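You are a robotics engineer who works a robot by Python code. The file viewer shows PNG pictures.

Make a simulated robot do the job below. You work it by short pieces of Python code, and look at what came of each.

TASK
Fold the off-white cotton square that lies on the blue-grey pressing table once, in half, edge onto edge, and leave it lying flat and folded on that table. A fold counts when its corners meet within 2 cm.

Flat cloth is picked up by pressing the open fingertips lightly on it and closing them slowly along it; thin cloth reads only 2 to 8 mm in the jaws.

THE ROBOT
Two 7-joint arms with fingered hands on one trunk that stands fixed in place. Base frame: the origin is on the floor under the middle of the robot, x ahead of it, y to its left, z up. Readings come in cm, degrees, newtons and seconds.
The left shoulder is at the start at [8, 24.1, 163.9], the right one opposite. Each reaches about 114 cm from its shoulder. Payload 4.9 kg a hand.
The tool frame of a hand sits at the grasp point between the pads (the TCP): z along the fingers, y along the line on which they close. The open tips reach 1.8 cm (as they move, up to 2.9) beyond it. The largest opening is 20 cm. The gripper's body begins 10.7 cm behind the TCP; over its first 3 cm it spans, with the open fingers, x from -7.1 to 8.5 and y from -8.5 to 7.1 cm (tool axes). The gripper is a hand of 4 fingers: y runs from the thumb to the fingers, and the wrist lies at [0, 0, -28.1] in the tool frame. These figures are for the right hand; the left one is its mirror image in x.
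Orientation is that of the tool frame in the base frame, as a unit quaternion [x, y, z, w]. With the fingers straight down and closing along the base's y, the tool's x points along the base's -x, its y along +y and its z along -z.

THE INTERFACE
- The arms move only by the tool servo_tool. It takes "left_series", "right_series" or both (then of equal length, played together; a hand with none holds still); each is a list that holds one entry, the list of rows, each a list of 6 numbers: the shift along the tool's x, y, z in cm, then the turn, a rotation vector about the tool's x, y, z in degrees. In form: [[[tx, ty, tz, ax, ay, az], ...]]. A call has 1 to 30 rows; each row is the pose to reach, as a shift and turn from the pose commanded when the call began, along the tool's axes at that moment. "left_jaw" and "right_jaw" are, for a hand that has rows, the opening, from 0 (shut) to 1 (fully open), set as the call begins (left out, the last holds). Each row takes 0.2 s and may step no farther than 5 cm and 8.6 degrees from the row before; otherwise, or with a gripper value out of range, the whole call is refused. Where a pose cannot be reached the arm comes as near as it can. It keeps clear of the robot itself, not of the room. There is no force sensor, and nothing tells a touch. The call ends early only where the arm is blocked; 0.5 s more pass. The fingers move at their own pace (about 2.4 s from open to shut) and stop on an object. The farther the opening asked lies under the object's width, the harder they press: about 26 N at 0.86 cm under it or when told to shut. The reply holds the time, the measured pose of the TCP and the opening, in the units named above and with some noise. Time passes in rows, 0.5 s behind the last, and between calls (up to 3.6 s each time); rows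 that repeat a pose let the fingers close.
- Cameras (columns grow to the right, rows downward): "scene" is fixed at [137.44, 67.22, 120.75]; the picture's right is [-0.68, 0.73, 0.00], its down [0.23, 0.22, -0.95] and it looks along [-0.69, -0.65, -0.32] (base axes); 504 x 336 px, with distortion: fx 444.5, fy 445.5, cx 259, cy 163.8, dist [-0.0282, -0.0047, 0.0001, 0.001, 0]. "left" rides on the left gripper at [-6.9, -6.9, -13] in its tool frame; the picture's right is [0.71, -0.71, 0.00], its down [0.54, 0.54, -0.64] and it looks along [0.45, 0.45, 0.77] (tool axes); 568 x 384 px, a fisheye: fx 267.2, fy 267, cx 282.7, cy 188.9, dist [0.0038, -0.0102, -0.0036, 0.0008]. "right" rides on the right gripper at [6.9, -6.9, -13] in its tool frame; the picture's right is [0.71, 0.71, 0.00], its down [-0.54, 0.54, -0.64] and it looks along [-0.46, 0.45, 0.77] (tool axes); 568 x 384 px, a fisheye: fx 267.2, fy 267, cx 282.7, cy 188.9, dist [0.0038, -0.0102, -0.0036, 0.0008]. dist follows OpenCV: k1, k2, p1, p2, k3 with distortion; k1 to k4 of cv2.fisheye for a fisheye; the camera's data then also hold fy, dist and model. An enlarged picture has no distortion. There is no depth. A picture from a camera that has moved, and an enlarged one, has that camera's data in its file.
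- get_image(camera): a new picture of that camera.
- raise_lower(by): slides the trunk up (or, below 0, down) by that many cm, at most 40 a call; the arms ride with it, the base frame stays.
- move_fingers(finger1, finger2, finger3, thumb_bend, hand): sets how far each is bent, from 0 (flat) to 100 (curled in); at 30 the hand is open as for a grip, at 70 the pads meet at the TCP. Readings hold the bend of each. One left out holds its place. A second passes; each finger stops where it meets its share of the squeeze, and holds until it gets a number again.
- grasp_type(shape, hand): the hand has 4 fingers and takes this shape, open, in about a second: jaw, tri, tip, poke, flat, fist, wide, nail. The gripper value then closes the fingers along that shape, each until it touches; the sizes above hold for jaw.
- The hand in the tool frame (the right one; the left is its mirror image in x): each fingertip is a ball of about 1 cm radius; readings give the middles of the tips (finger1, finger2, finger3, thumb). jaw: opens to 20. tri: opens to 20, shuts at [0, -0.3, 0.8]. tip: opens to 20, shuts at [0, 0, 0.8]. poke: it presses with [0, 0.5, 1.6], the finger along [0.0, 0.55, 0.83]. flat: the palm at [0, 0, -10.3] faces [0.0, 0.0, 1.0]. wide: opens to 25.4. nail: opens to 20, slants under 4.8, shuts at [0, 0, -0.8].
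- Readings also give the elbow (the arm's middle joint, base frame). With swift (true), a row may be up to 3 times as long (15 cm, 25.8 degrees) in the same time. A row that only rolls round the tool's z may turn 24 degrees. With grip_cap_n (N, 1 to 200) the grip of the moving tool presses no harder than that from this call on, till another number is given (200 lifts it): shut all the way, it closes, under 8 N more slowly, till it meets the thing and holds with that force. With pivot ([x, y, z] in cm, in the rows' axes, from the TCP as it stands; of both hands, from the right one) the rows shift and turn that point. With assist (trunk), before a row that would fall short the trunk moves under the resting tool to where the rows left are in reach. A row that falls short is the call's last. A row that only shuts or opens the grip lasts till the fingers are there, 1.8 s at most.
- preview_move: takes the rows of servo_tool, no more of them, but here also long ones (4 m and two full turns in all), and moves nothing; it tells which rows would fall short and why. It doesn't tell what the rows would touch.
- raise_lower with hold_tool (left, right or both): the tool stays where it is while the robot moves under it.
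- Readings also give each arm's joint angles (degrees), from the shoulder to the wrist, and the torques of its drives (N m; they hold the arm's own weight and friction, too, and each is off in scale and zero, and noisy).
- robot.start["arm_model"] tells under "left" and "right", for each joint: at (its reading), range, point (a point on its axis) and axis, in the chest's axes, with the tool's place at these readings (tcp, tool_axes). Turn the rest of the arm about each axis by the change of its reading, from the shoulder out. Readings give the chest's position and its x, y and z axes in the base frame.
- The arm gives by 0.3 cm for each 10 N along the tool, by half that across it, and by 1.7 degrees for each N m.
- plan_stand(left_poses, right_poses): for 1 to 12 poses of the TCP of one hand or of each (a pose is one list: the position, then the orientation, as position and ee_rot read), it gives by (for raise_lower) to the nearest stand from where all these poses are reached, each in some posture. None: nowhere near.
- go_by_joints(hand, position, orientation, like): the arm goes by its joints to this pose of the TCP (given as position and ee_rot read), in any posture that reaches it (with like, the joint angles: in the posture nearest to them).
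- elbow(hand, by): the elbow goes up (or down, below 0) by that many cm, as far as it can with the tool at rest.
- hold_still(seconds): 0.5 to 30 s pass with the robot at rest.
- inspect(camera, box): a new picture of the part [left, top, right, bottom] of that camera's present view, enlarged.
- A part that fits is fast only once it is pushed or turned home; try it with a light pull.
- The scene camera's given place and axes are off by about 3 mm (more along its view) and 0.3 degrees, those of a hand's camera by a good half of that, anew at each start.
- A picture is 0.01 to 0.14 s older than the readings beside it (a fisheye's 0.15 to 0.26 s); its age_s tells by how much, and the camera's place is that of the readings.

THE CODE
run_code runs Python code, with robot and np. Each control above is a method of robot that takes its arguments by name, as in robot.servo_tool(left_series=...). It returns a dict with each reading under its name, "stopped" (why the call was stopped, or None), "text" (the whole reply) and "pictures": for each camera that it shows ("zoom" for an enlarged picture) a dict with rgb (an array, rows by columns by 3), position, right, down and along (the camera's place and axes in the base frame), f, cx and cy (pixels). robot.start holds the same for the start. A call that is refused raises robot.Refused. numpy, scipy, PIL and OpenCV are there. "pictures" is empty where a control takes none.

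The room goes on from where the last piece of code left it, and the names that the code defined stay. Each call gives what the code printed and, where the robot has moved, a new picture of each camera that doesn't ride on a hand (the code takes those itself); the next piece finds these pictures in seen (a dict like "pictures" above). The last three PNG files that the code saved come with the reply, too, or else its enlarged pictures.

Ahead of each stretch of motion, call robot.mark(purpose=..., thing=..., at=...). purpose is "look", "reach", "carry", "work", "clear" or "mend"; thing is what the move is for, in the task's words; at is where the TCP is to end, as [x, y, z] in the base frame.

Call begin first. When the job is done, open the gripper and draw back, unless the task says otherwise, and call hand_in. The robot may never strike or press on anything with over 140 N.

Request:
begin()

```text
The code runs in /workdir/runs/start0.
time: 0.0
left_position: [48.58, 32.95, 104.84]
left_ee_rot: [0.001, 1.0, 0.0, 0.002]
left_finger_gap: 20.0
left_shape: jaw
left_bend: [30.0, 30.0, 30.0, 30.0]
left_fingertips: [[-11.0, 0.01, 0.81], [0.06, 10.99, 0.81], [10.97, -0.02, 0.75], [0.05, -11.08, 0.77]]
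left_joint angles: [4.3, -2.7, 7.8, 118.3, 0.4, -115.2, 78.1]
left_joint torques: [0.28, 12.24, 0.02, 12.55, 0.13, 0.13, 0.0]
left_elbow: [10.06, 24.92, 119.05]
right_position: [63.36, -13.34, 104.66]
right_ee_rot: [0.0, 1.0, 0.0, -0.001]
right_finger_gap: 20.02
right_shape: jaw
right_bend: [30.0, 30.0, 30.0, 30.0]
right_fingertips: [[10.86, 0.01, 0.81], [-0.05, 10.92, 0.8], [-10.94, -0.02, 0.74], [0.01, -11.09, 0.78]]
right_joint angles: [1.5, 16.1, -15.4, 95.5, 4.5, -110.9, -75.1]
right_joint torques: [0.2, 23.21, 2.28, 11.52, 0.12, -0.06, -0.05]
right_elbow: [24.29, -23.3, 121.82]
trunk travel left (down, up): [-65.7, 18.3]
chest position: [0.57, 0.16, 163.86]
chest axes: [[1.0, 0.0, -0.0032], [0.0, 1.0, -0.0004], [0.0032, 0.0004, 1.0]]
at 0 s; pictures: scene
```

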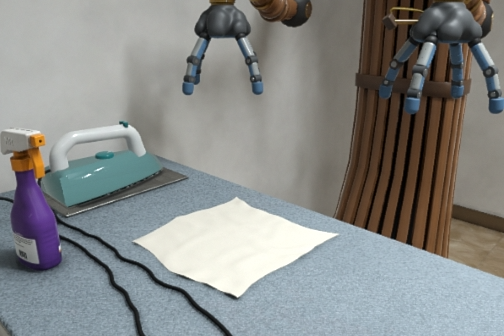

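```python
from PIL import Image
import json
print(robot.start.keys())
for k,v in robot.start.items():
    if k not in('pictures','text'): print(k,v)
P={}
for c in ['scene','left','right']:
    r=robot.get_image(camera=c)
    p=r['pictures'][c]; P[c]=p
    print(c,{k:v for k,v in p.items() if k!='rgb'})
    im=Image.fromarray(p['rgb']); im.resize((im.width*2,im.height*2),Image.LANCZOS).save(f'{c}0.png')
```

```text
dict_keys(['stopped', 'text', 'time', 'left_position', 'left_ee_rot', 'left_finger_gap', 'left_shape', 'left_bend', 'left_fingertips', 'left_joint angles', 'left_joint torques', 'left_elbow', 'right_position', 'right_ee_rot', 'right_finger_gap', 'right_shape', 'right_bend', 'right_fingertips', 'right_joint angles', 'right_joint torques', 'right_elbow', 'trunk travel left (down, up)', 'chest position', 'chest axes', 'pictures', 'arm_model'])
stopped None
time 0.0
left_position [48.58, 32.95, 104.84]
left_ee_rot [0.001, 1.0, 0.0, 0.002]
left_finger_gap 20.0
left_shape jaw
left_bend [30.0, 30.0, 30.0, 30.0]
left_fingertips [[-11.0, 0.01, 0.81], [0.06, 10.99, 0.81], [10.97, -0.02, 0.75], [0.05, -11.08, 0.77]]
left_joint angles [4.3, -2.7, 7.8, 118.3, 0.4, -115.2, 78.1]
left_joint torques [0.28, 12.24, 0.02, 12.55, 0.13, 0.13, 0.0]
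left_elbow [10.06, 24.92, 119.05]
right_position [63.36, -13.34, 104.66]
right_ee_rot [0.0, 1.0, 0.0, -0.001]
right_finger_gap 20.02
right_shape jaw
right_bend [30.0, 30.0, 30.0, 30.0]
right_fingertips [[10.86, 0.01, 0.81], [-0.05, 10.92, 0.8], [-10.94, -0.02, 0.74], [0.01, -11.09, 0.78]]
right_joint angles [1.5, 16.1, -15.4, 95.5, 4.5, -110.9, -75.1]
right_joint torques [0.2, 23.21, 2.28, 11.52, 0.12, -0.06, -0.05]
right_elbow [24.29, -23.3, 121.82]
trunk travel left (down, up) [-65.7, 18.3]
chest position [0.57, 0.16, 163.86]
chest axes [[1.0, 0.0, -0.0032], [0.0, 1.0, -0.0004], [0.0032, 0.0004, 1.0]]
arm_model {'left': {'at': [4.27, -2.67, 7.79, 118.29, 0.45, -115.22, 78.14], 'range': [[-107.0, 107.0], [-66.0, 124.0], [-147.0, 147.0], [2.0, 147.0], [-164.0, 164.0], [-115.0, 115.0], [-172.0, 172.0]], 'point': [[7.44, 24.02, 11.08], [7.48, 24.02, 0.05], [6.9, 23.98, -13.35], [9.59, 24.75, -44.81], [22.98, 27.6, -42.78], [47.71, 32.8, -30.54], [47.78, 32.81, -37.54]], 'axis': [[-0.0032, -0.0004, 1.0], [0.0745, -0.9972, -0.0002], [0.0432, 0.003, 0.9991], [0.2089, -0.9779, -0.0061], [-0.8808, -0.1854, -0.4358], [0.2055, -0.9787, 0.001], [-0.0107, -0.0013, 0.9999]], 'slides': [False, False, False, False, False, False, False], 'tcp': [48.01, 32.84, -58.61], 'tool_axes': [[-0.9999, 0.0, -0.0107], [-0.0001, 1.0, 0.0013], [0.0107, 0.0013, -0.9999]]}, 'right': {'at': [1.5, 16.09, -15.4, 95.52, 4.48, -110.88, -75.07], 'range': [[-107.0, 107.0], [-66.0, 124.0], [-147.0, 147.0], [2.0, 147.0], [-164.0, 164.0], [-115.0, 115.0], [-172.0, 172.0]], 'point': [[7.44, -24.17, 11.06], [7.48, -24.17, 0.03], [11.23, -24.26, -12.85], [23.86, -23.48, -41.78], [37.29, -20.23, -40.86], [62.57, -13.48, -30.71], [62.61, -13.48, -37.71]], 'axis': [[0.0032, 0.0004, -1.0], [-0.0262, -0.9997, -0.0005],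 [0.2801, -0.0068, -0.96], [0.2295, -0.9705, 0.0739], [0.9009, 0.2405, 0.3614], [0.2576, -0.9663, 0.001], [0.0054, 0.0004, -1.0]], 'slides': [False, False, False, False, False, False, False], 'tcp': [62.73, -13.47, -58.78], 'tool_axes': [[-1.0, 0.0001, -0.0054], [0.0001, 1.0, 0.0004], [0.0054, 0.0004, -1.0]]}}
scene {'position': array([137.44,  67.22, 120.75]), 'right': array([-0.6834,  0.7301,  0.    ]), 'down': array([ 0.2305,  0.2157, -0.9489]), 'along': array([-0.6927, -0.6484, -0.3157]), 'f': 444.5, 'cx': 259.0, 'cy': 163.8, 'fy': 445.5, 'dist': array([-0.0282, -0.0047,  0.0001,  0.001 ,  0.    ]), 'model': 'radial', 'age_s': 0.029}
left {'position': array([ 55.64,  25.95, 117.83]), 'right': array([-0.7074, -0.7068, -0.0037]), 'down': array([-0.5443,  0.5413,  0.6409]), 'along': array([-0.451 ,  0.4554, -0.7676]), 'f': 267.2, 'cx': 282.7, 'cy': 188.9, 'fy': 267.0, 'dist': array([ 0.0038, -0.0102, -0.0036,  0.0008]), 'model': 'fisheye', 'age_s': 0.258}
right {'position': array([ 56.44, -20.16, 117.7 ]), 'right': array([-0.7078,  0.7064,  0.0009]), 'down': array([0.5416, 0.5418, 0.6428]), 'along': array([ 0.4536,  0.4554, -0.7661]), 'f': 267.2, 'cx': 282.7, 'cy': 188.9, 'fy': 267.0, 'dist': array([ 0.0038, -0.0102, -0.0036,  0.0008]), 'model': 'fisheye', 'age_s': 0.197}
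at 0 s; pictures: scene0.png, left0.png, right0.png
```

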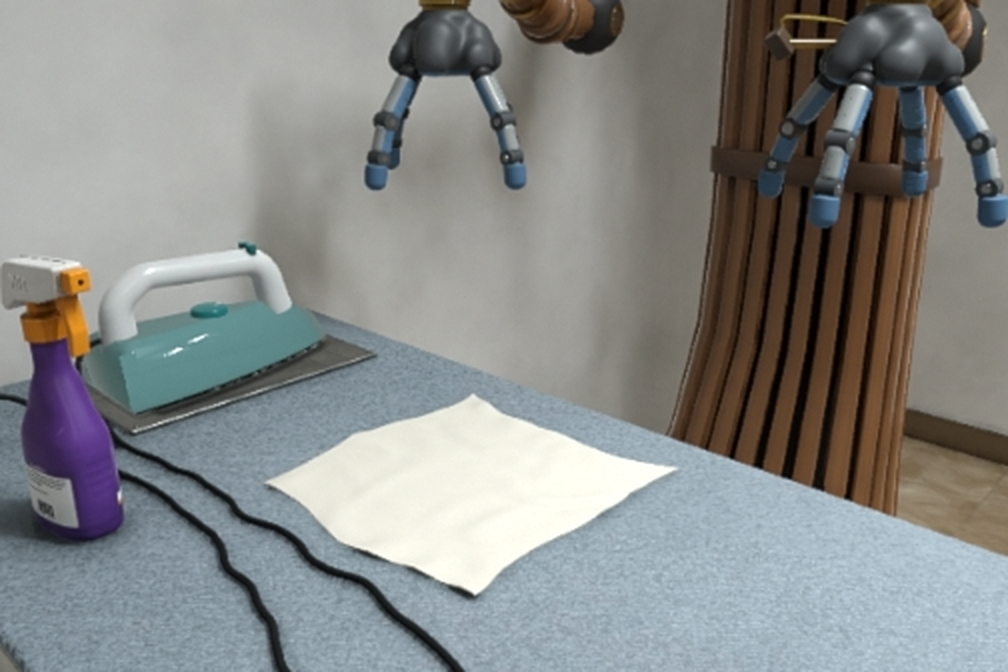

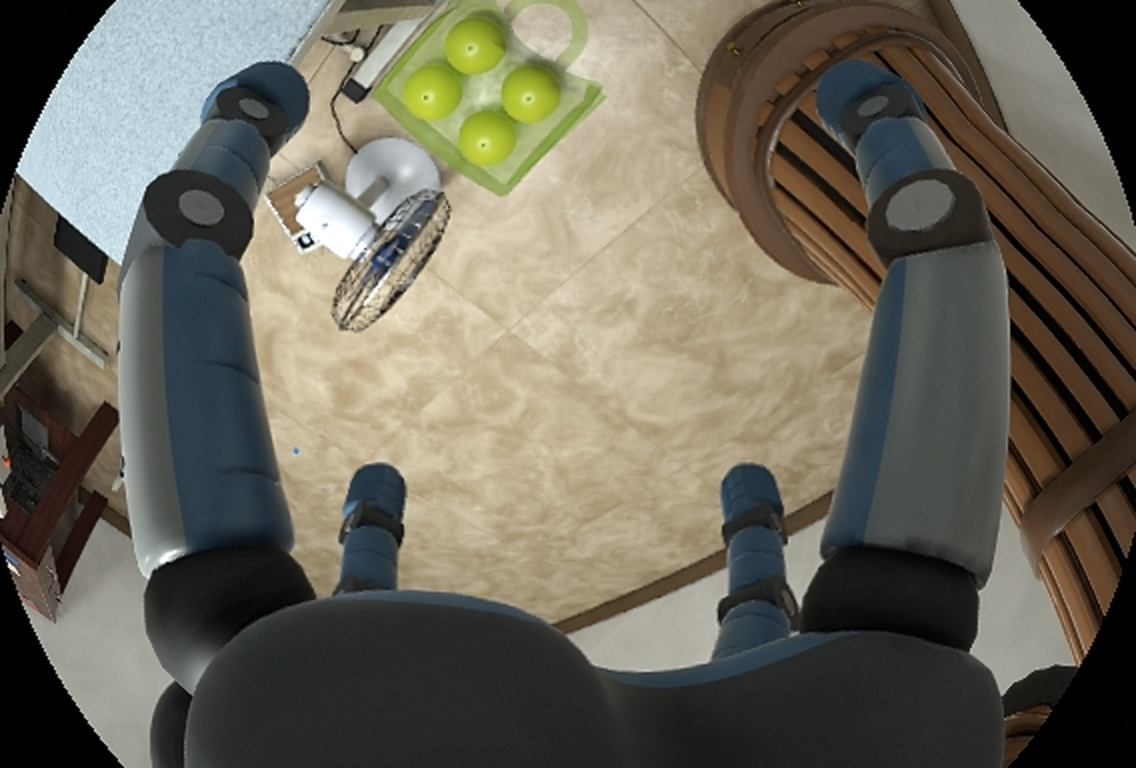

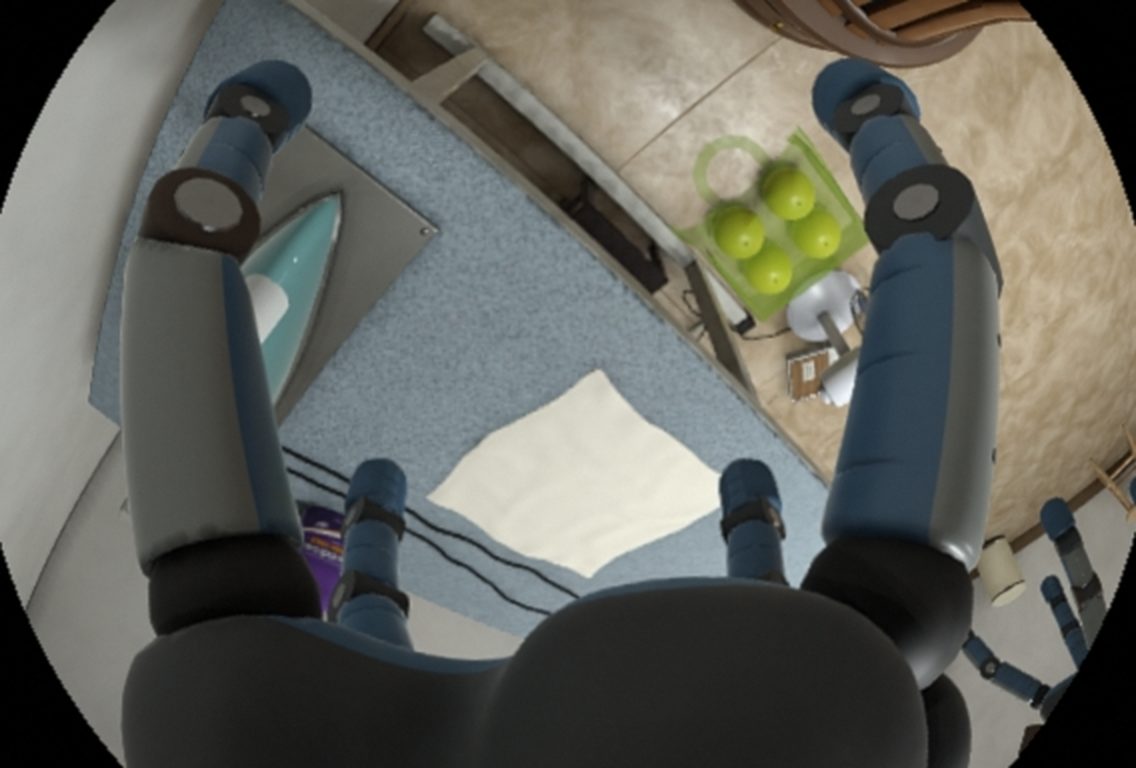

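```python
import cv2
from scipy.spatial.transform import Rotation as R
def ray(p,u,v):
    K=np.array([[p['f'],0,p['cx']],[0,p.get('fy',p['f']),p['cy']],[0,0,1.]])
    pt=np.array([[[u,v]]],float)
    m=p.get('model',None)
    if m=='fisheye':
        xd=(u-p['cx'])/p['f']; yd=(v-p['cy'])/p.get('fy',p['f']); td=np.hypot(xd,yd); k=p['dist']; t=td
        for _ in range(30): t=td/(1+k[0]*t**2+k[1]*t**4+k[2]*t**6+k[3]*t**8)
        d=np.array([np.sin(t)*xd/max(td,1e-9),np.sin(t)*yd/max(td,1e-9),np.cos(t)])
    elif p.get('dist') is not None and len(p['dist'])==5:
        x,y=cv2.undistortPoints(pt,K,np.array(p['dist']))[0,0]; d=np.array([x,y,1])
    else:
        d=np.array([(u-p['cx'])/p['f'],(v-p['cy'])/p.get('fy',p['f']),1])
    d=d[0]*np.array(p['right'])+d[1]*np.array(p['down'])+d[2]*np.array(p['along'])
    return np.array(p['position']),d/np.linalg.norm(d)
def proj(p,X):
    X=np.atleast_2d(X)-np.array(p['position'])
    c=np.stack([X@p['right'],X@p['down'],X@p['along']],1)
    m=p.get('model',None)
    if m=='fisheye':
        r=np.hypot(c[:,0],c[:,1]); t=np.arctan2(r,c[:,2]); k=p['dist']
        td=t*(1+k[0]*t**2+k[1]*t**4+k[2]*t**6+k[3]*t**8)
        x=td*c[:,0]/r; y=td*c[:,1]/r
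    else:
        x=c[:,0]/c[:,2]; y=c[:,1]/c[:,2]
        if p.get('dist') is not None and len(p['dist'])==5:
            k1,k2,p1,p2,k3=p['dist']; r2=x*x+y*y; f=1+k1*r2+k2*r2**2+k3*r2**3
            x,y=x*f+2*p1*x*y+p2*(r2+2*x*x), y*f+p1*(r2+2*y*y)+2*p2*x*y
    return np.stack([x*p['f']+p['cx'],y*p.get('fy',p['f'])+p['cy']],1)
def tri(rays):
    A=np.zeros((3,3));b=np.zeros(3)
    for o,d in rays:
        M=np.eye(3)-np.outer(d,d);A+=M;b+=M@o
    X=np.linalg.solve(A,b)
    return X,[np.linalg.norm(np.cross(X-o,d)) for o,d in rays]
def onz(p,u,v,z):
    o,d=ray(p,u,v); return o+d*(z-o[2])/d[2]
for n,s,r in [('nearR',(473,394),(599,369)),('farR',(265,483),(428,497)),('farL',(475,596),(589,577)),('plate',(376,354),(439,232))]:
    print(n,tri([ray(P['scene'],s[0]/2-.25,s[1]/2-.25),ray(P['right'],r[0]/2-.25,r[1]/2-.25)]))
z1=robot.inspect(camera='scene',box=[120,170,360,320])['pictures']['zoom']
z2=robot.inspect(camera='right',box=[195,165,385,305])['pictures']['zoom']
for z in (z1,z2): print({k:v for k,v in z.items() if k!='rgb'},z['rgb'].shape)
Image.fromarray(z1['rgb']).save('z1.png');Image.fromarray(z2['rgb']).save('z2.png')
```

```text
nearR (array([74.47856193,  1.64071068, 82.90910698]), [np.float64(0.17251462709158805), np.float64(0.17251462709159585)])
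farR (array([100.86874382,   2.14295045,  82.30069635]), [np.float64(0.31024463756924486), np.float64(0.31024463756923815)])
farL (array([99.84139305, 27.74925061, 82.38562554]), [np.float64(0.012670519520322053), np.float64(0.012670519520328011)])
plate (array([ 74.01805008, -15.81509066,  83.0205578 ]), [np.float64(0.3301745731039011), np.float64(0.3301745731039178)])
{'position': array([137.44,  67.22, 120.75]), 'right': array([-0.6834,  0.7301,  0.    ]), 'down': array([ 0.2305,  0.2157, -0.9489]), 'along': array([-0.6927, -0.6484, -0.3157]), 'f': 927.9, 'cx': 292.3, 'cy': -4.5, 'age_s': 0.029} (332, 504, 3)
{'position': array([ 56.44, -20.16, 117.7 ]), 'right': array([-0.7078,  0.7064,  0.0009]), 'down': array([0.5416, 0.5418, 0.6428]), 'along': array([ 0.4536,  0.4554, -0.7661]), 'f': 712.4, 'cx': 259.9, 'cy': 142.6, 'age_s': 0.197} (568, 568, 3)
at 0 s; pictures: z1.png, z2.png
```

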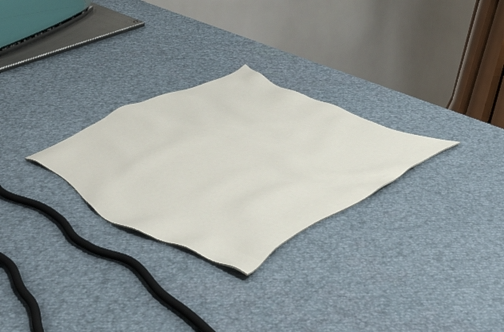

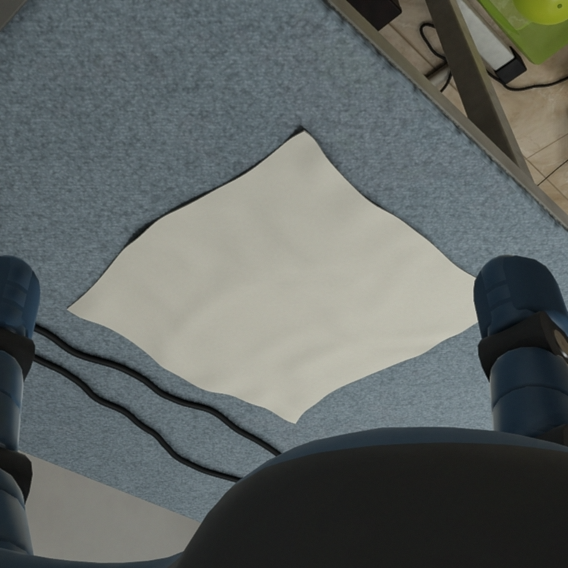

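```python
def ortho(p,z,x0=60,x1=120,y0=-25,y1=45,s=12):
    xs=np.arange(x1,x0,-1/s); ys=np.arange(y1,y0,-1/s)
    X,Y=np.meshgrid(xs,ys,indexing='ij')
    pts=np.stack([X.ravel(),Y.ravel(),np.full(X.size,z)],1)
    uv=proj(p,pts).reshape(X.shape+(2,)).astype(np.float32)
    return cv2.remap(p['rgb'],uv[...,0],uv[...,1],cv2.INTER_CUBIC)
def grid(im,x0=60,x1=120,y0=-25,y1=45,s=12,step=10):
    im=im.copy()
    for x in range(int(np.ceil(x0/step)*step),int(x1)+1,step):
        r=int((x1-x)*s); cv2.line(im,(0,r),(im.shape[1],r),(255,255,0),1); cv2.putText(im,f'x{x}',(2,r-2),0,0.45,(255,0,0),1)
    for y in range(int(np.ceil(y0/step)*step),int(y1)+1,step):
        c=int((y1-y)*s); cv2.line(im,(c,0),(c,im.shape[0]),(255,255,0),1); cv2.putText(im,f'y{y}',(c+2,12),0,0.45,(255,0,0),1)
    return im
a=ortho(P['scene'],82.2);b=ortho(P['right'],82.2)
Image.fromarray(grid(a)).save('a.png');Image.fromarray(grid(b)).save('b.png')
for n,s,r in [('nearR',(246,65),(305,130)),('farR',(26,158),(67,309)),('farL',(247,275),(295,423))]:
    print(n,tri([ray(z1,*s),ray(z2,*r)]))
for z in (82,82.5,83): print(onz(z1,459,142,z))
```

```text
nearR (array([74.44627345,  1.7436142 , 82.82929416]), [np.float64(0.14046382520857267), np.float64(0.1404638252085711)])
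farR (array([101.01638881,   2.17450942,  82.34036182]), [np.float64(0.24257048809282383), np.float64(0.24257048809281906)])
farL (array([99.85455633, 27.97043771, 82.52778469]), [np.float64(0.13396070349371342), np.float64(0.13396070349367525)])
[72.58834147 26.99960022 82.        ]
[73.42513706 27.51857312 82.5       ]
[74.26193265 28.03754602 83.        ]
at 0 s; pictures: a.png, b.png
```

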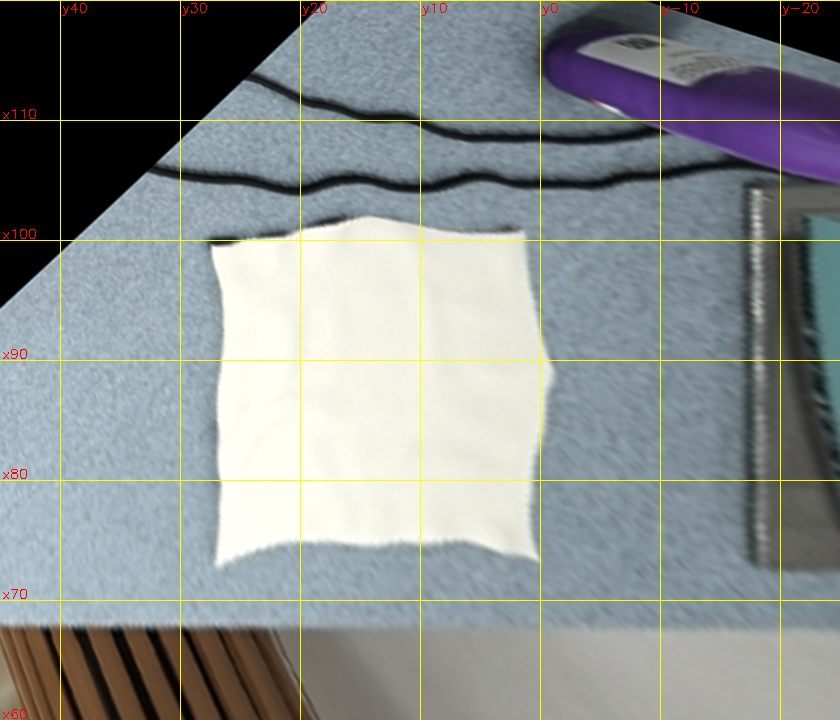

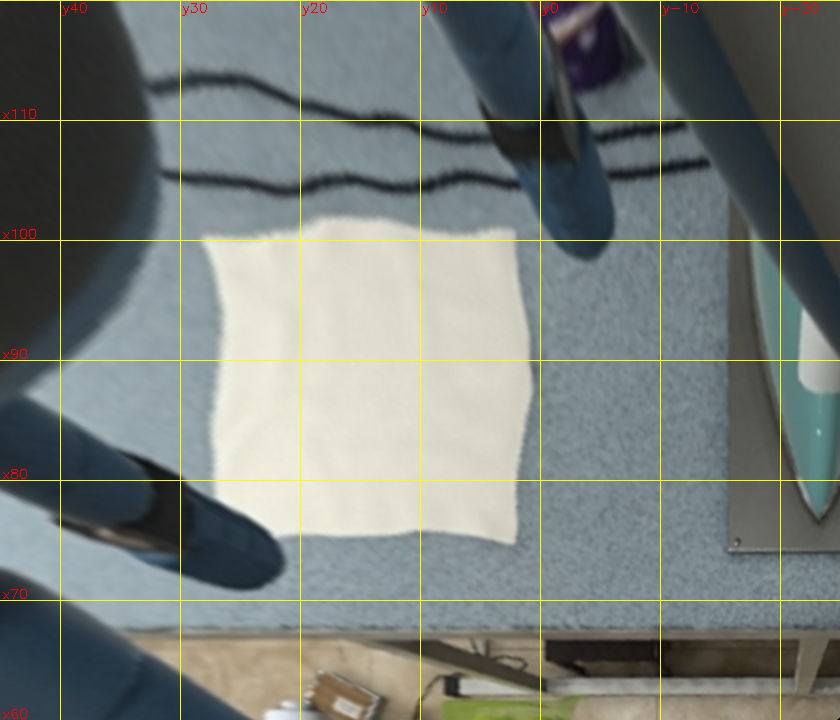

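```python
zs=[]
for box in ([285,205,369,261],[195,252,279,308],[195,180,279,236],[120,215,204,271]):
    zs.append(robot.inspect(camera='scene',box=box)['pictures']['zoom'])
print([z['rgb'].shape for z in zs])
Image.fromarray(np.vstack([np.hstack([zs[0]['rgb'],zs[1]['rgb']]),np.hstack([zs[2]['rgb'],zs[3]['rgb']])])).save('zz.png')
def ori(yaw,tilt=0,tdir=0):
    # yaw about base z from default (closing along +y); tilt: fingers point toward azimuth tdir
    R0=R.from_quat([0,1,0,0])
    ax=np.array([np.sin(np.radians(tdir)),-np.cos(np.radians(tdir)),0])
    return R.from_rotvec(ax*np.radians(tilt))*R.from_euler('z',yaw,degrees=True)*R0
print(ori(0,30).as_matrix().round(2))
for x,t in [(77,0),(86,0),(88,0),(90,0),(98,15),(98,20),(98,25),(98,30),(98,35)]:
    try:
        r=robot.plan_stand(left_poses=[[x,25,83.5]+list(ori(-90,t).as_quat())],right_poses=[[x,4,83.5]+list(ori(90,t).as_quat())])
        print(x,t,r['text'])
    except Exception as e: print(x,t,e)
```

```text
[(332, 504, 3), (332, 504, 3), (332, 504, 3), (332, 504, 3)]
[[-0.87  0.    0.5 ]
 [ 0.    1.    0.  ]
 [-0.5   0.   -0.87]]
77 0 by: -50.0
86 0 by: None
88 0 by: None
90 0 by: None
98 15 by: None
98 20 by: None
98 25 by: None
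98 30 by: -50.0
98 35 by: -50.0
at 0 s; pictures: scene, zz.png
```

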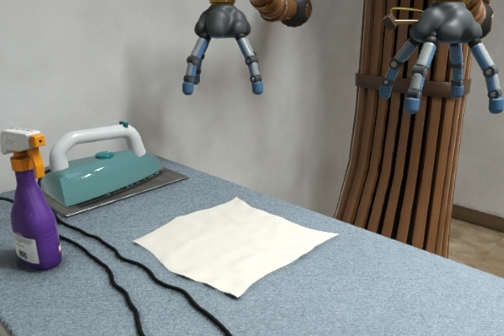

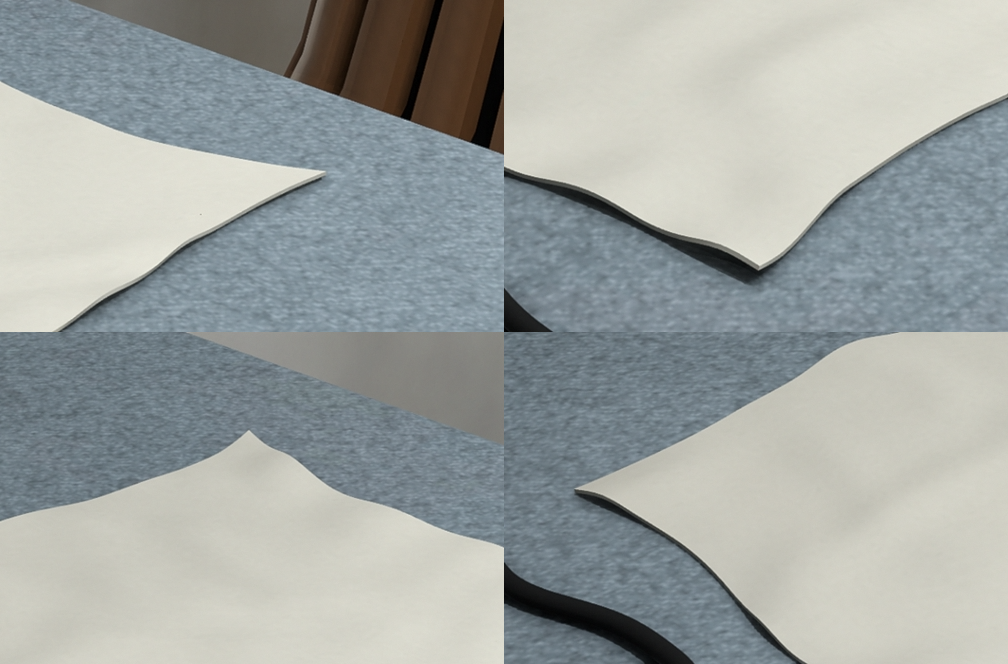

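```python
def pose_of(r,h): return np.array(r[h+'_position'],float),R.from_quat(r[h+'_ee_rot'])
CMD={h:pose_of(robot.start,h) for h in('left','right')}
for h in CMD: CMD[h]=(CMD[h][0],ori(0))
def rows_from(base,poses):
    p0,R0=base
    return [list(np.round(np.r_[R0.inv().apply(p-p0),(R0.inv()*Q).as_rotvec(degrees=True)],4)) for p,Q in poses]
def ease(n):
    t=np.arange(1,n+1)/n
    return 0.5*(t+(3*t**2-2*t**3))
def line(a,b,n,e=True):
    s=ease(n) if e else np.arange(1,n+1)/n
    d=(a[1].inv()*b[1]).as_rotvec()
    return [(a[0]+(np.array(b[0])-a[0])*k,a[1]*R.from_rotvec(d*k)) for k in s]
def fl(rows): return [[[float(x) for x in r] for r in rows]]
def show(r,keys=('position','ee_rot','finger_gap','fingertips','joint angles','joint torques','elbow')):
    print('t',r['time'],'stopped',r['stopped'],'chest',r.get('chest position'))
    for h in('left','right'):
        print(h,{k:r.get(h+'_'+k) for k in keys})
def go(L=None,Rr=None,preview=False,**kw):
    a={}
    if L: a['left_series']=fl(rows_from(CMD['left'],L))
    if Rr: a['right_series']=fl(rows_from(CMD['right'],Rr))
    if preview: return robot.preview_move(**a)
    r=robot.servo_tool(**a,**kw)
    if L: CMD['left']=L[-1]
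    if Rr: CMD['right']=Rr[-1]
    return r
DEL=13
HL=(np.array([77.5,25.3,99.]),ori(-90+DEL)); HR=(np.array([77.5,4.0,99.]),ori(-90+DEL))
L=line(CMD['left'],HL,13); Rr=line(CMD['right'],HR,13)
print(go(L,Rr,preview=True)['text'])
```

```text
every row is in reach
left fingertips at the last pose, as now bent (base frame): [[80.0, 14.5, 98.5], [88.2, 27.7, 98.5], [75.0, 36.0, 98.5], [66.8, 22.8, 98.4]]
right fingertips at the last pose, as now bent (base frame): [[75.0, 14.5, 98.3], [88.0, 6.4, 98.3], [79.9, -6.7, 98.3], [66.7, 1.4, 98.3]]
at 0 s; pictures: scene
```

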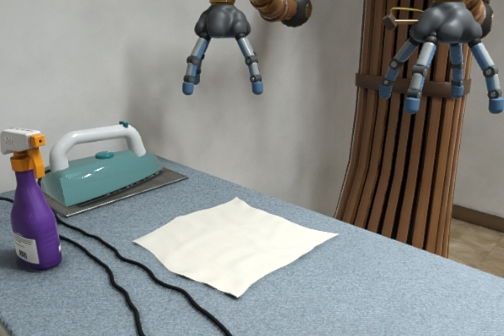

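```python
robot.mark(purpose='reach',thing='near corners of the cotton square',at=[77.5,25.3,99])
r=robot.grasp_type(shape='tip',hand='left')
r=robot.grasp_type(shape='tip',hand='right')
print(r['text'])
print(go(L,Rr,preview=True)['text'])
```

```text
time: 1.8
left_position: [48.62, 32.93, 104.86]
left_ee_rot: [0.001, 1.0, 0.0, 0.002]
left_finger_gap: 19.97
left_shape: tip
left_bend: [0.0, 30.0, 0.0, 30.0]
left_fingertips: [[-14.62, -0.03, -1.33], [0.06, 10.99, 0.81], [14.65, -0.07, -1.28], [0.05, -11.08, 0.77]]
left_joint angles: [4.3, -2.6, 7.8, 118.2, 0.4, -115.3, 78.2]
left_joint torques: [0.31, 12.92, -0.06, 12.05, 0.14, 0.1, -0.03]
left_elbow: [10.06, 24.92, 119.05]
right_position: [63.41, -13.36, 104.69]
right_ee_rot: [0.0, 1.0, -0.001, -0.001]
right_finger_gap: 20.02
right_shape: tip
right_bend: [0.0, 30.0, 0.0, 30.0]
right_fingertips: [[14.53, -0.06, -1.17], [-0.05, 10.92, 0.8], [-14.53, -0.03, -1.24], [0.01, -11.09, 0.78]]
right_joint angles: [1.5, 16.2, -15.4, 95.4, 4.5, -110.9, -75.1]
right_joint torques: [0.41, 23.08, 2.28, 11.16, 0.08, -0.02, 0.0]
right_elbow: [24.61, -23.52, 122.13]
trunk travel left (down, up): [-65.7, 18.3]
chest position: [0.57, 0.16, 163.86]
chest axes: [[1.0, 0.0, -0.0032], [0.0, 1.0, -0.0005], [0.0032, 0.0005, 1.0]]
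every row is in reach
left fingertips at the last pose, as now bent (base frame): [[80.8, 11.0, 100.6], [88.2, 27.7, 98.5], [74.2, 39.5, 100.6], [66.8, 22.8, 98.4]]
right fingertips at the last pose, as now bent (base frame): [[74.2, 18.0, 100.3], [88.0, 6.4, 98.3], [80.7, -10.2, 100.3], [66.7, 1.4, 98.3]]
at 2 s; pictures: scene
```

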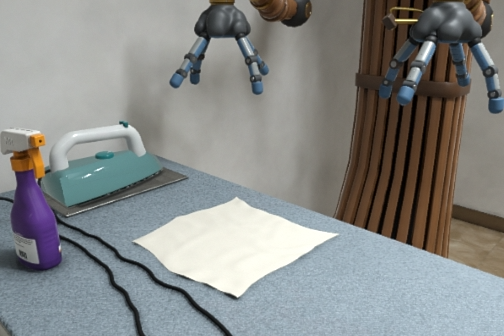

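```python
robot.mark(purpose='reach',thing='near corners of the cotton square',at=[77.5,25.3,99])
r=go(L,Rr,left_jaw=0.2,right_jaw=0.2)
print(r['text'])
def pics(tag,cams=('left','right'),save=True):
    out={}
    for c in cams:
        p=robot.get_image(camera=c)['pictures'][c]; out[c]=p
        if save:
            im=Image.fromarray(p['rgb']); im.resize((im.width*2,im.height*2),Image.LANCZOS).save(f'{tag}_{c}.png')
    return out
H1=pics('h1')
```

```text
time: 5.8
left_position: [77.39, 25.19, 99.4]
left_ee_rot: [0.622, 0.783, 0.0, 0.003]
left_finger_gap: 3.95
left_shape: tip
left_bend: [0.0, 62.0, 0.0, 62.0]
left_fingertips: [[-14.44, -0.01, -1.13], [-0.04, 2.86, 0.76], [14.4, 0.01, -1.08], [-0.06, -3.04, 0.8]]
left_joint angles: [3.0, 31.9, -3.8, 63.6, 2.2, -94.9, 13.6]
left_joint torques: [0.98, 32.69, 0.62, 12.51, 0.08, 0.05, -0.02]
left_elbow: [35.18, 25.25, 128.1]
right_position: [77.39, 4.07, 99.1]
right_ee_rot: [0.621, 0.784, 0.001, 0.0]
right_finger_gap: 4.01
right_shape: tip
right_bend: [0.0, 62.0, 0.0, 62.0]
right_fingertips: [[14.34, -0.04, -1.13], [0.05, 2.89, 0.8], [-14.45, 0.02, -1.13], [-0.03, -3.03, 0.7]]
right_joint angles: [-20.8, 42.4, -3.3, 45.0, 2.2, -87.1, 10.0]
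right_joint torques: [-0.05, 37.06, 1.53, 11.81, 0.24, 0.04, -0.07]
right_elbow: [38.72, -12.22, 133.48]
left joints allow a turn about the tool's z of: [200.0, -170.0]
right joints allow a turn about the tool's z of: [170.0, -190.0]
trunk travel left (down, up): [-65.7, 18.3]
chest position: [0.79, 0.06, 163.81]
chest axes: [[1.0, 0.0, -0.005], [0.0, 1.0, -0.0009], [0.005, 0.0009, 1.0]]
at 6 s; pictures: scene, h1_left.png, h1_right.png
```

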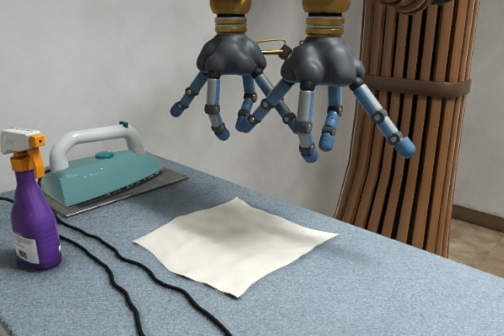

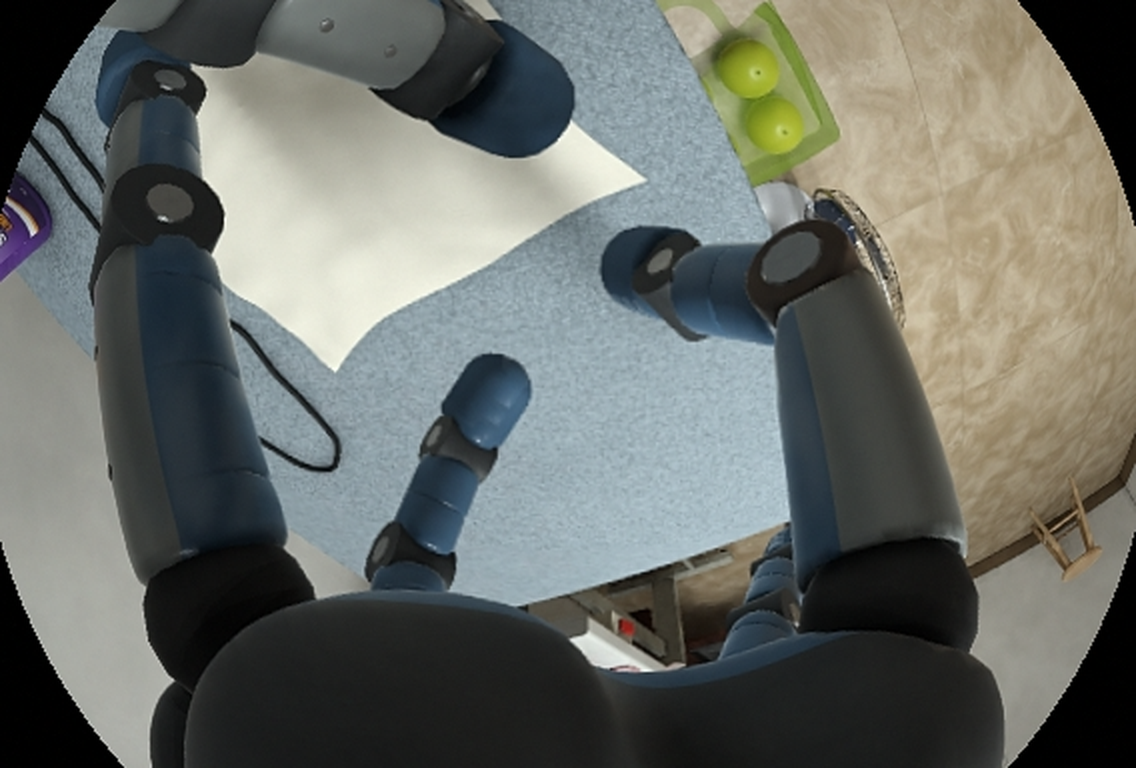

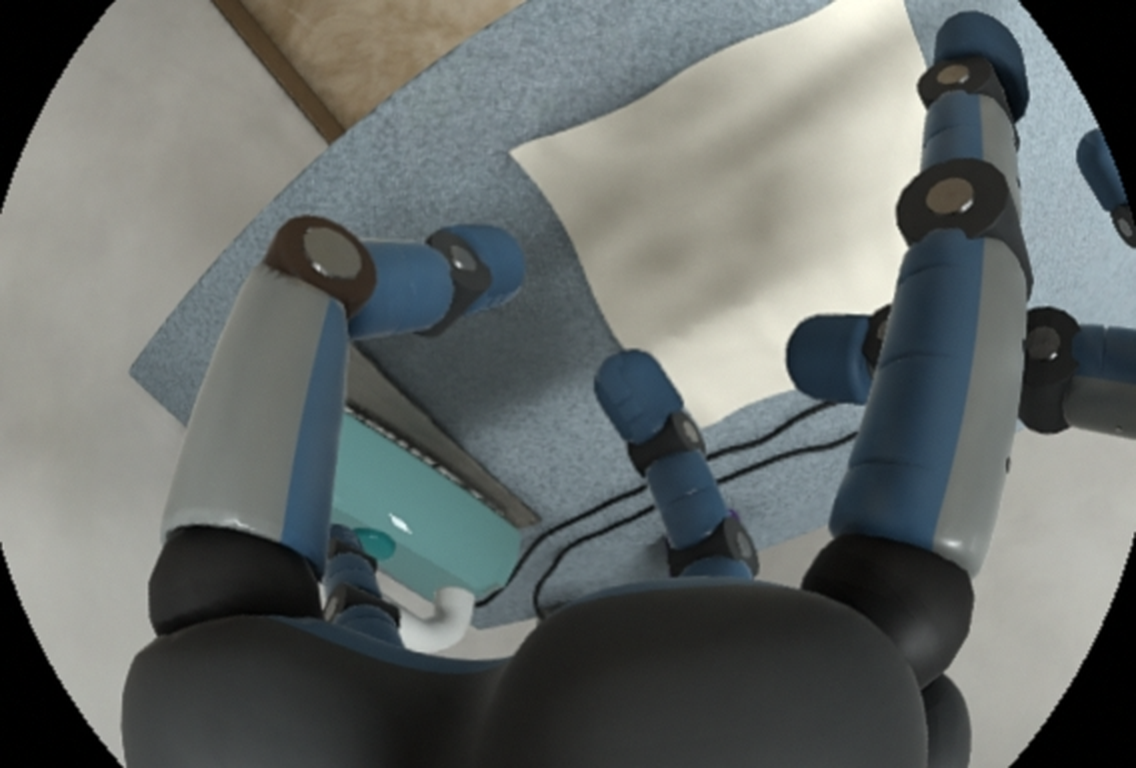

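```python
f=lambda u,v:(u/2-.25,v/2-.25)
print('nearL',tri([ray(H1['left'],*f(648,181)),ray(zs[0],326,173)]))
print('farL',tri([ray(H1['left'],*f(334,373)),ray(zs[1],760-504,268),ray(z2,295,423)]))
print('nearR',tri([ray(H1['right'],*f(508,152)),ray(zs[2],249,431-332),ray(z2,305,130)]))
print('nearR hand only',tri([ray(H1['right'],*f(508,152)),ray(z2,305,130)]))
print('farR',tri([ray(zs[3],575-504,490-332),ray(z2,67,309)]))
def hp(im):
    g=cv2.cvtColor(im,cv2.COLOR_RGB2GRAY).astype(np.float32)
    return cv2.GaussianBlur(g,(0,0),1.5)-cv2.GaussianBlur(g,(0,0),8)
def match(pa,pb,box,zr=np.arange(81,83.1,0.25),s=20,m=1.5):
    x0,x1,y0,y1=box
    for z in zr:
        A=hp(ortho(pa,z,x0-m,x1+m,y0-m,y1+m,s));B=hp(ortho(pb,z,x0,x1,y0,y1,s))
        c=cv2.matchTemplate(A,B,cv2.TM_CCOEFF_NORMED); i,j=np.unravel_index(c.argmax(),c.shape)
        print(z,round(float(c.max()),2),'dx',round(m-i/s,2),'dy',round(m-j/s,2))
zr1=robot.inspect(camera='right',box=[190,0,390,130])['pictures']['zoom']
zl1=robot.inspect(camera='left',box=[250,20,400,150])['pictures']['zoom']
print('right now vs right start'); match(H1['right'],P['right'],(68.5,73.5,0,14))
print('left now vs scene'); match(H1['left'],zs[0],(70,73,22,30))
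Image.fromarray(grid(ortho(H1['left'],82.2,64,108,-8,36,18),64,108,-8,36,18,5)).save('a.png')
Image.fromarray(grid(ortho(H1['right'],82.2,64,108,-8,36,18),64,108,-8,36,18,5)).save('b.png')
```

```text
nearL (array([73.70250079, 27.76146364, 82.62364755]), [np.float64(0.08929297328964513), np.float64(0.0892929732896129)])
farL (array([100.01793653,  28.0249632 ,  82.67290839]), [np.float64(0.2847832618475414), np.float64(0.01519168322804129), np.float64(0.29349587584067044)])
nearR (array([74.48923256,  1.93545115, 82.80143992]), [np.float64(0.3252721179896392), np.float64(0.360854993905568), np.float64(0.119881972516383)])
nearR hand only (array([74.5116507 ,  2.13258511, 82.38859885]), [np.float64(0.05943814871832293), np.float64(0.05943814871833717)])
farR (array([101.0952977 ,   2.17041247,  82.32208652]), [np.float64(0.2890828043503356), np.float64(0.28908280435032413)])
right now vs right start
81.0 0.27 dx -0.45 dy -0.5
81.25 0.26 dx -0.35 dy -0.3
81.5 0.25 dx -0.3 dy -0.1
81.75 0.25 dx -0.2 dy 0.1
82.0 0.25 dx -0.1 dy 0.35
82.25 0.25 dx -0.05 dy 0.55
82.5 0.26 dx 0.05 dy 0.75
82.75 0.25 dx 0.15 dy 0.95
83.0 0.25 dx 0.2 dy 1.15
left now vs scene
81.0 0.12 dx 0.5 dy 0.75
81.25 0.11 dx 1.3 dy 0.4
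81.5 0.17 dx 1.2 dy 0.05
81.75 0.38 dx 1.5 dy 1.15
82.0 0.49 dx 1.4 dy 0.65
82.25 0.76 dx 0.55 dy 0.1
82.5 0.84 dx 0.15 dy -0.2
82.75 0.84 dx -0.25 dy -0.55
83.0 0.81 dx -0.65 dy -0.9
at 6 s; pictures: a.png, b.png
```

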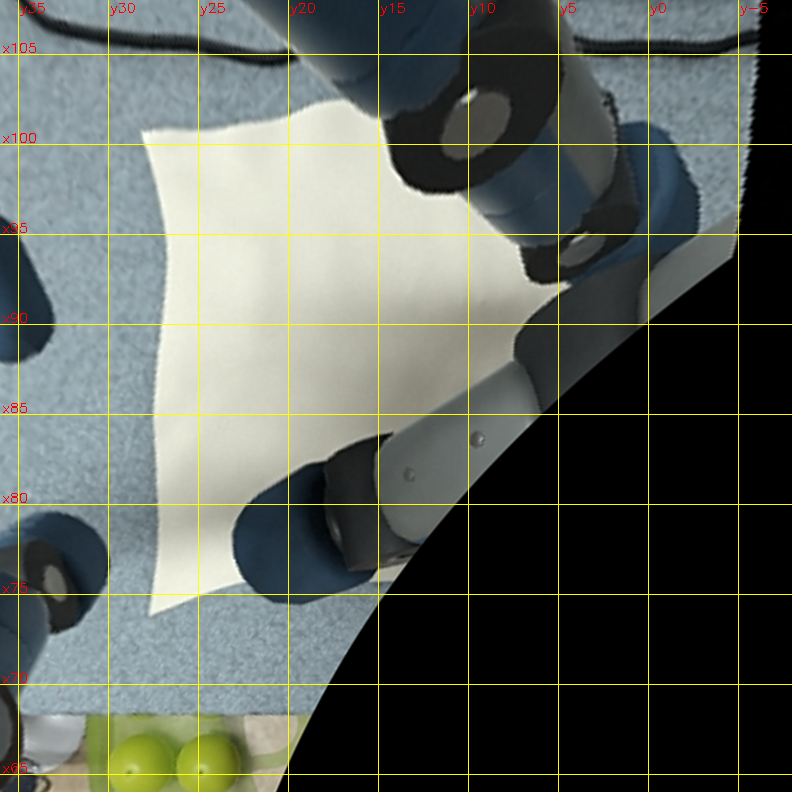

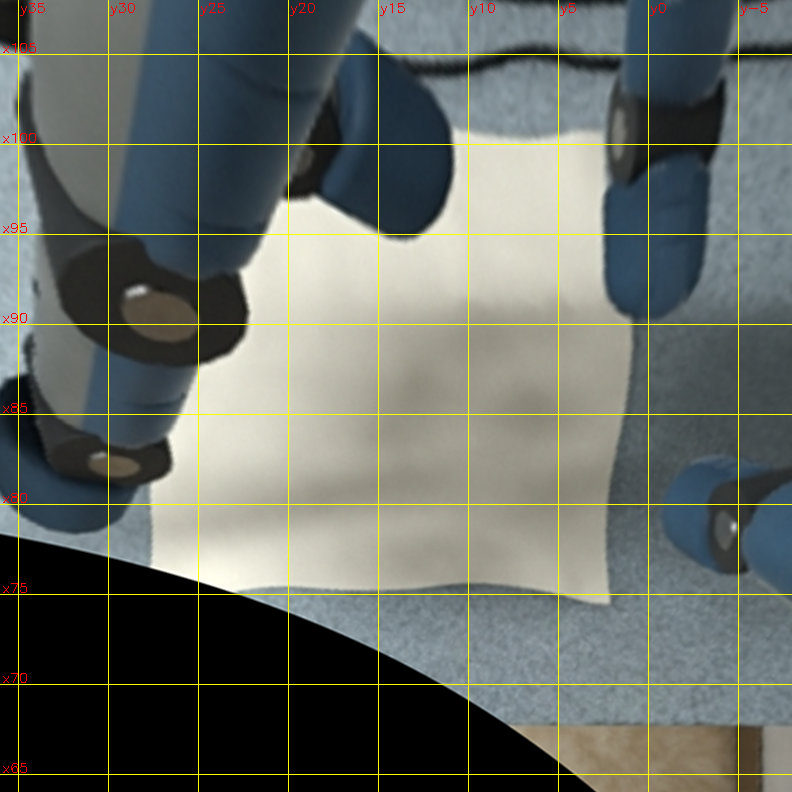

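```python
robot.mark(purpose='reach',thing='near corners of the cotton square',at=[77.5,25.3,87])
r=robot.raise_lower(by=-26,hold_tool='both'); show(r)
ok=r['stopped'] is None and abs(r['left_position'][2]-99)<1.5 and abs(r['right_position'][2]-99)<1.5
if ok:
    r=robot.raise_lower(by=-12); print(r['text'])
H2=pics('h2')
```

```text
t 8.7 stopped None chest [0.87, 0.19, 148.65]
left {'position': [77.51, 25.17, 99.48], 'ee_rot': [0.622, 0.783, 0.0, 0.003], 'finger_gap': 3.95, 'fingertips': [[-14.44, -0.01, -1.13], [-0.04, 2.86, 0.76], [14.4, 0.01, -1.08], [-0.06, -3.04, 0.8]], 'joint angles': [3.2, 35.5, -3.7, 79.1, 2.5, -113.9, 13.9], 'joint torques': [0.1, 32.87, 0.45, 12.42, 0.06, 0.08, -0.03], 'elbow': [37.41, 25.58, 114.75]}
right {'position': [77.51, 4.09, 99.19], 'ee_rot': [0.621, 0.784, 0.001, 0.0], 'finger_gap': 4.01, 'fingertips': [[14.34, -0.04, -1.13], [0.06, 2.97, 0.71], [-14.45, 0.02, -1.13], [-0.03, -3.03, 0.7]], 'joint angles': [-20.5, 43.3, -3.0, 64.9, 2.1, -107.8, 10.3], 'joint torques': [-0.06, 36.57, 1.41, 11.47, 0.17, 0.03, -0.07], 'elbow': [39.49, -12.2, 118.86]}
time: 10.7
left_position: [77.24, 25.09, 87.53]
left_ee_rot: [0.622, 0.783, 0.0, 0.003]
left_finger_gap: 3.95
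left_shape: tip
left_bend: [0.0, 62.0, 0.0, 62.0]
left_fingertips: [[-14.44, -0.01, -1.13], [-0.04, 2.86, 0.76], [14.4, 0.01, -1.08], [-0.06, -3.04, 0.8]]
left_joint angles: [3.3, 35.5, -3.9, 79.0, 2.7, -113.8, 14.1]
left_joint torques: [-0.05, 33.49, 0.25, 12.24, 0.04, 0.19, -0.06]
left_elbow: [36.99, 25.66, 102.71]
right_position: [77.33, 4.08, 87.32]
right_ee_rot: [0.621, 0.784, 0.001, 0.0]
right_finger_gap: 4.01
right_shape: tip
right_bend: [0.0, 62.0, 0.0, 62.0]
right_fingertips: [[14.34, -0.04, -1.13], [0.06, 2.97, 0.71], [-14.45, 0.02, -1.13], [-0.03, -3.03, 0.7]]
right_joint angles: [-20.5, 43.4, -3.1, 64.5, 2.2, -107.6, 10.3]
right_joint torques: [0.38, 36.51, 1.74, 11.35, 0.26, 0.07, -0.12]
right_elbow: [39.45, -12.28, 106.84]
trunk travel left (down, up): [-38.3, 45.7]
chest position: [0.71, 0.13, 136.8]
chest axes: [[1.0, 0.0, -0.005], [0.0, 1.0, -0.0009], [0.005, 0.0009, 1.0]]
at 11 s; pictures: scene, h2_left.png, h2_right.png
```

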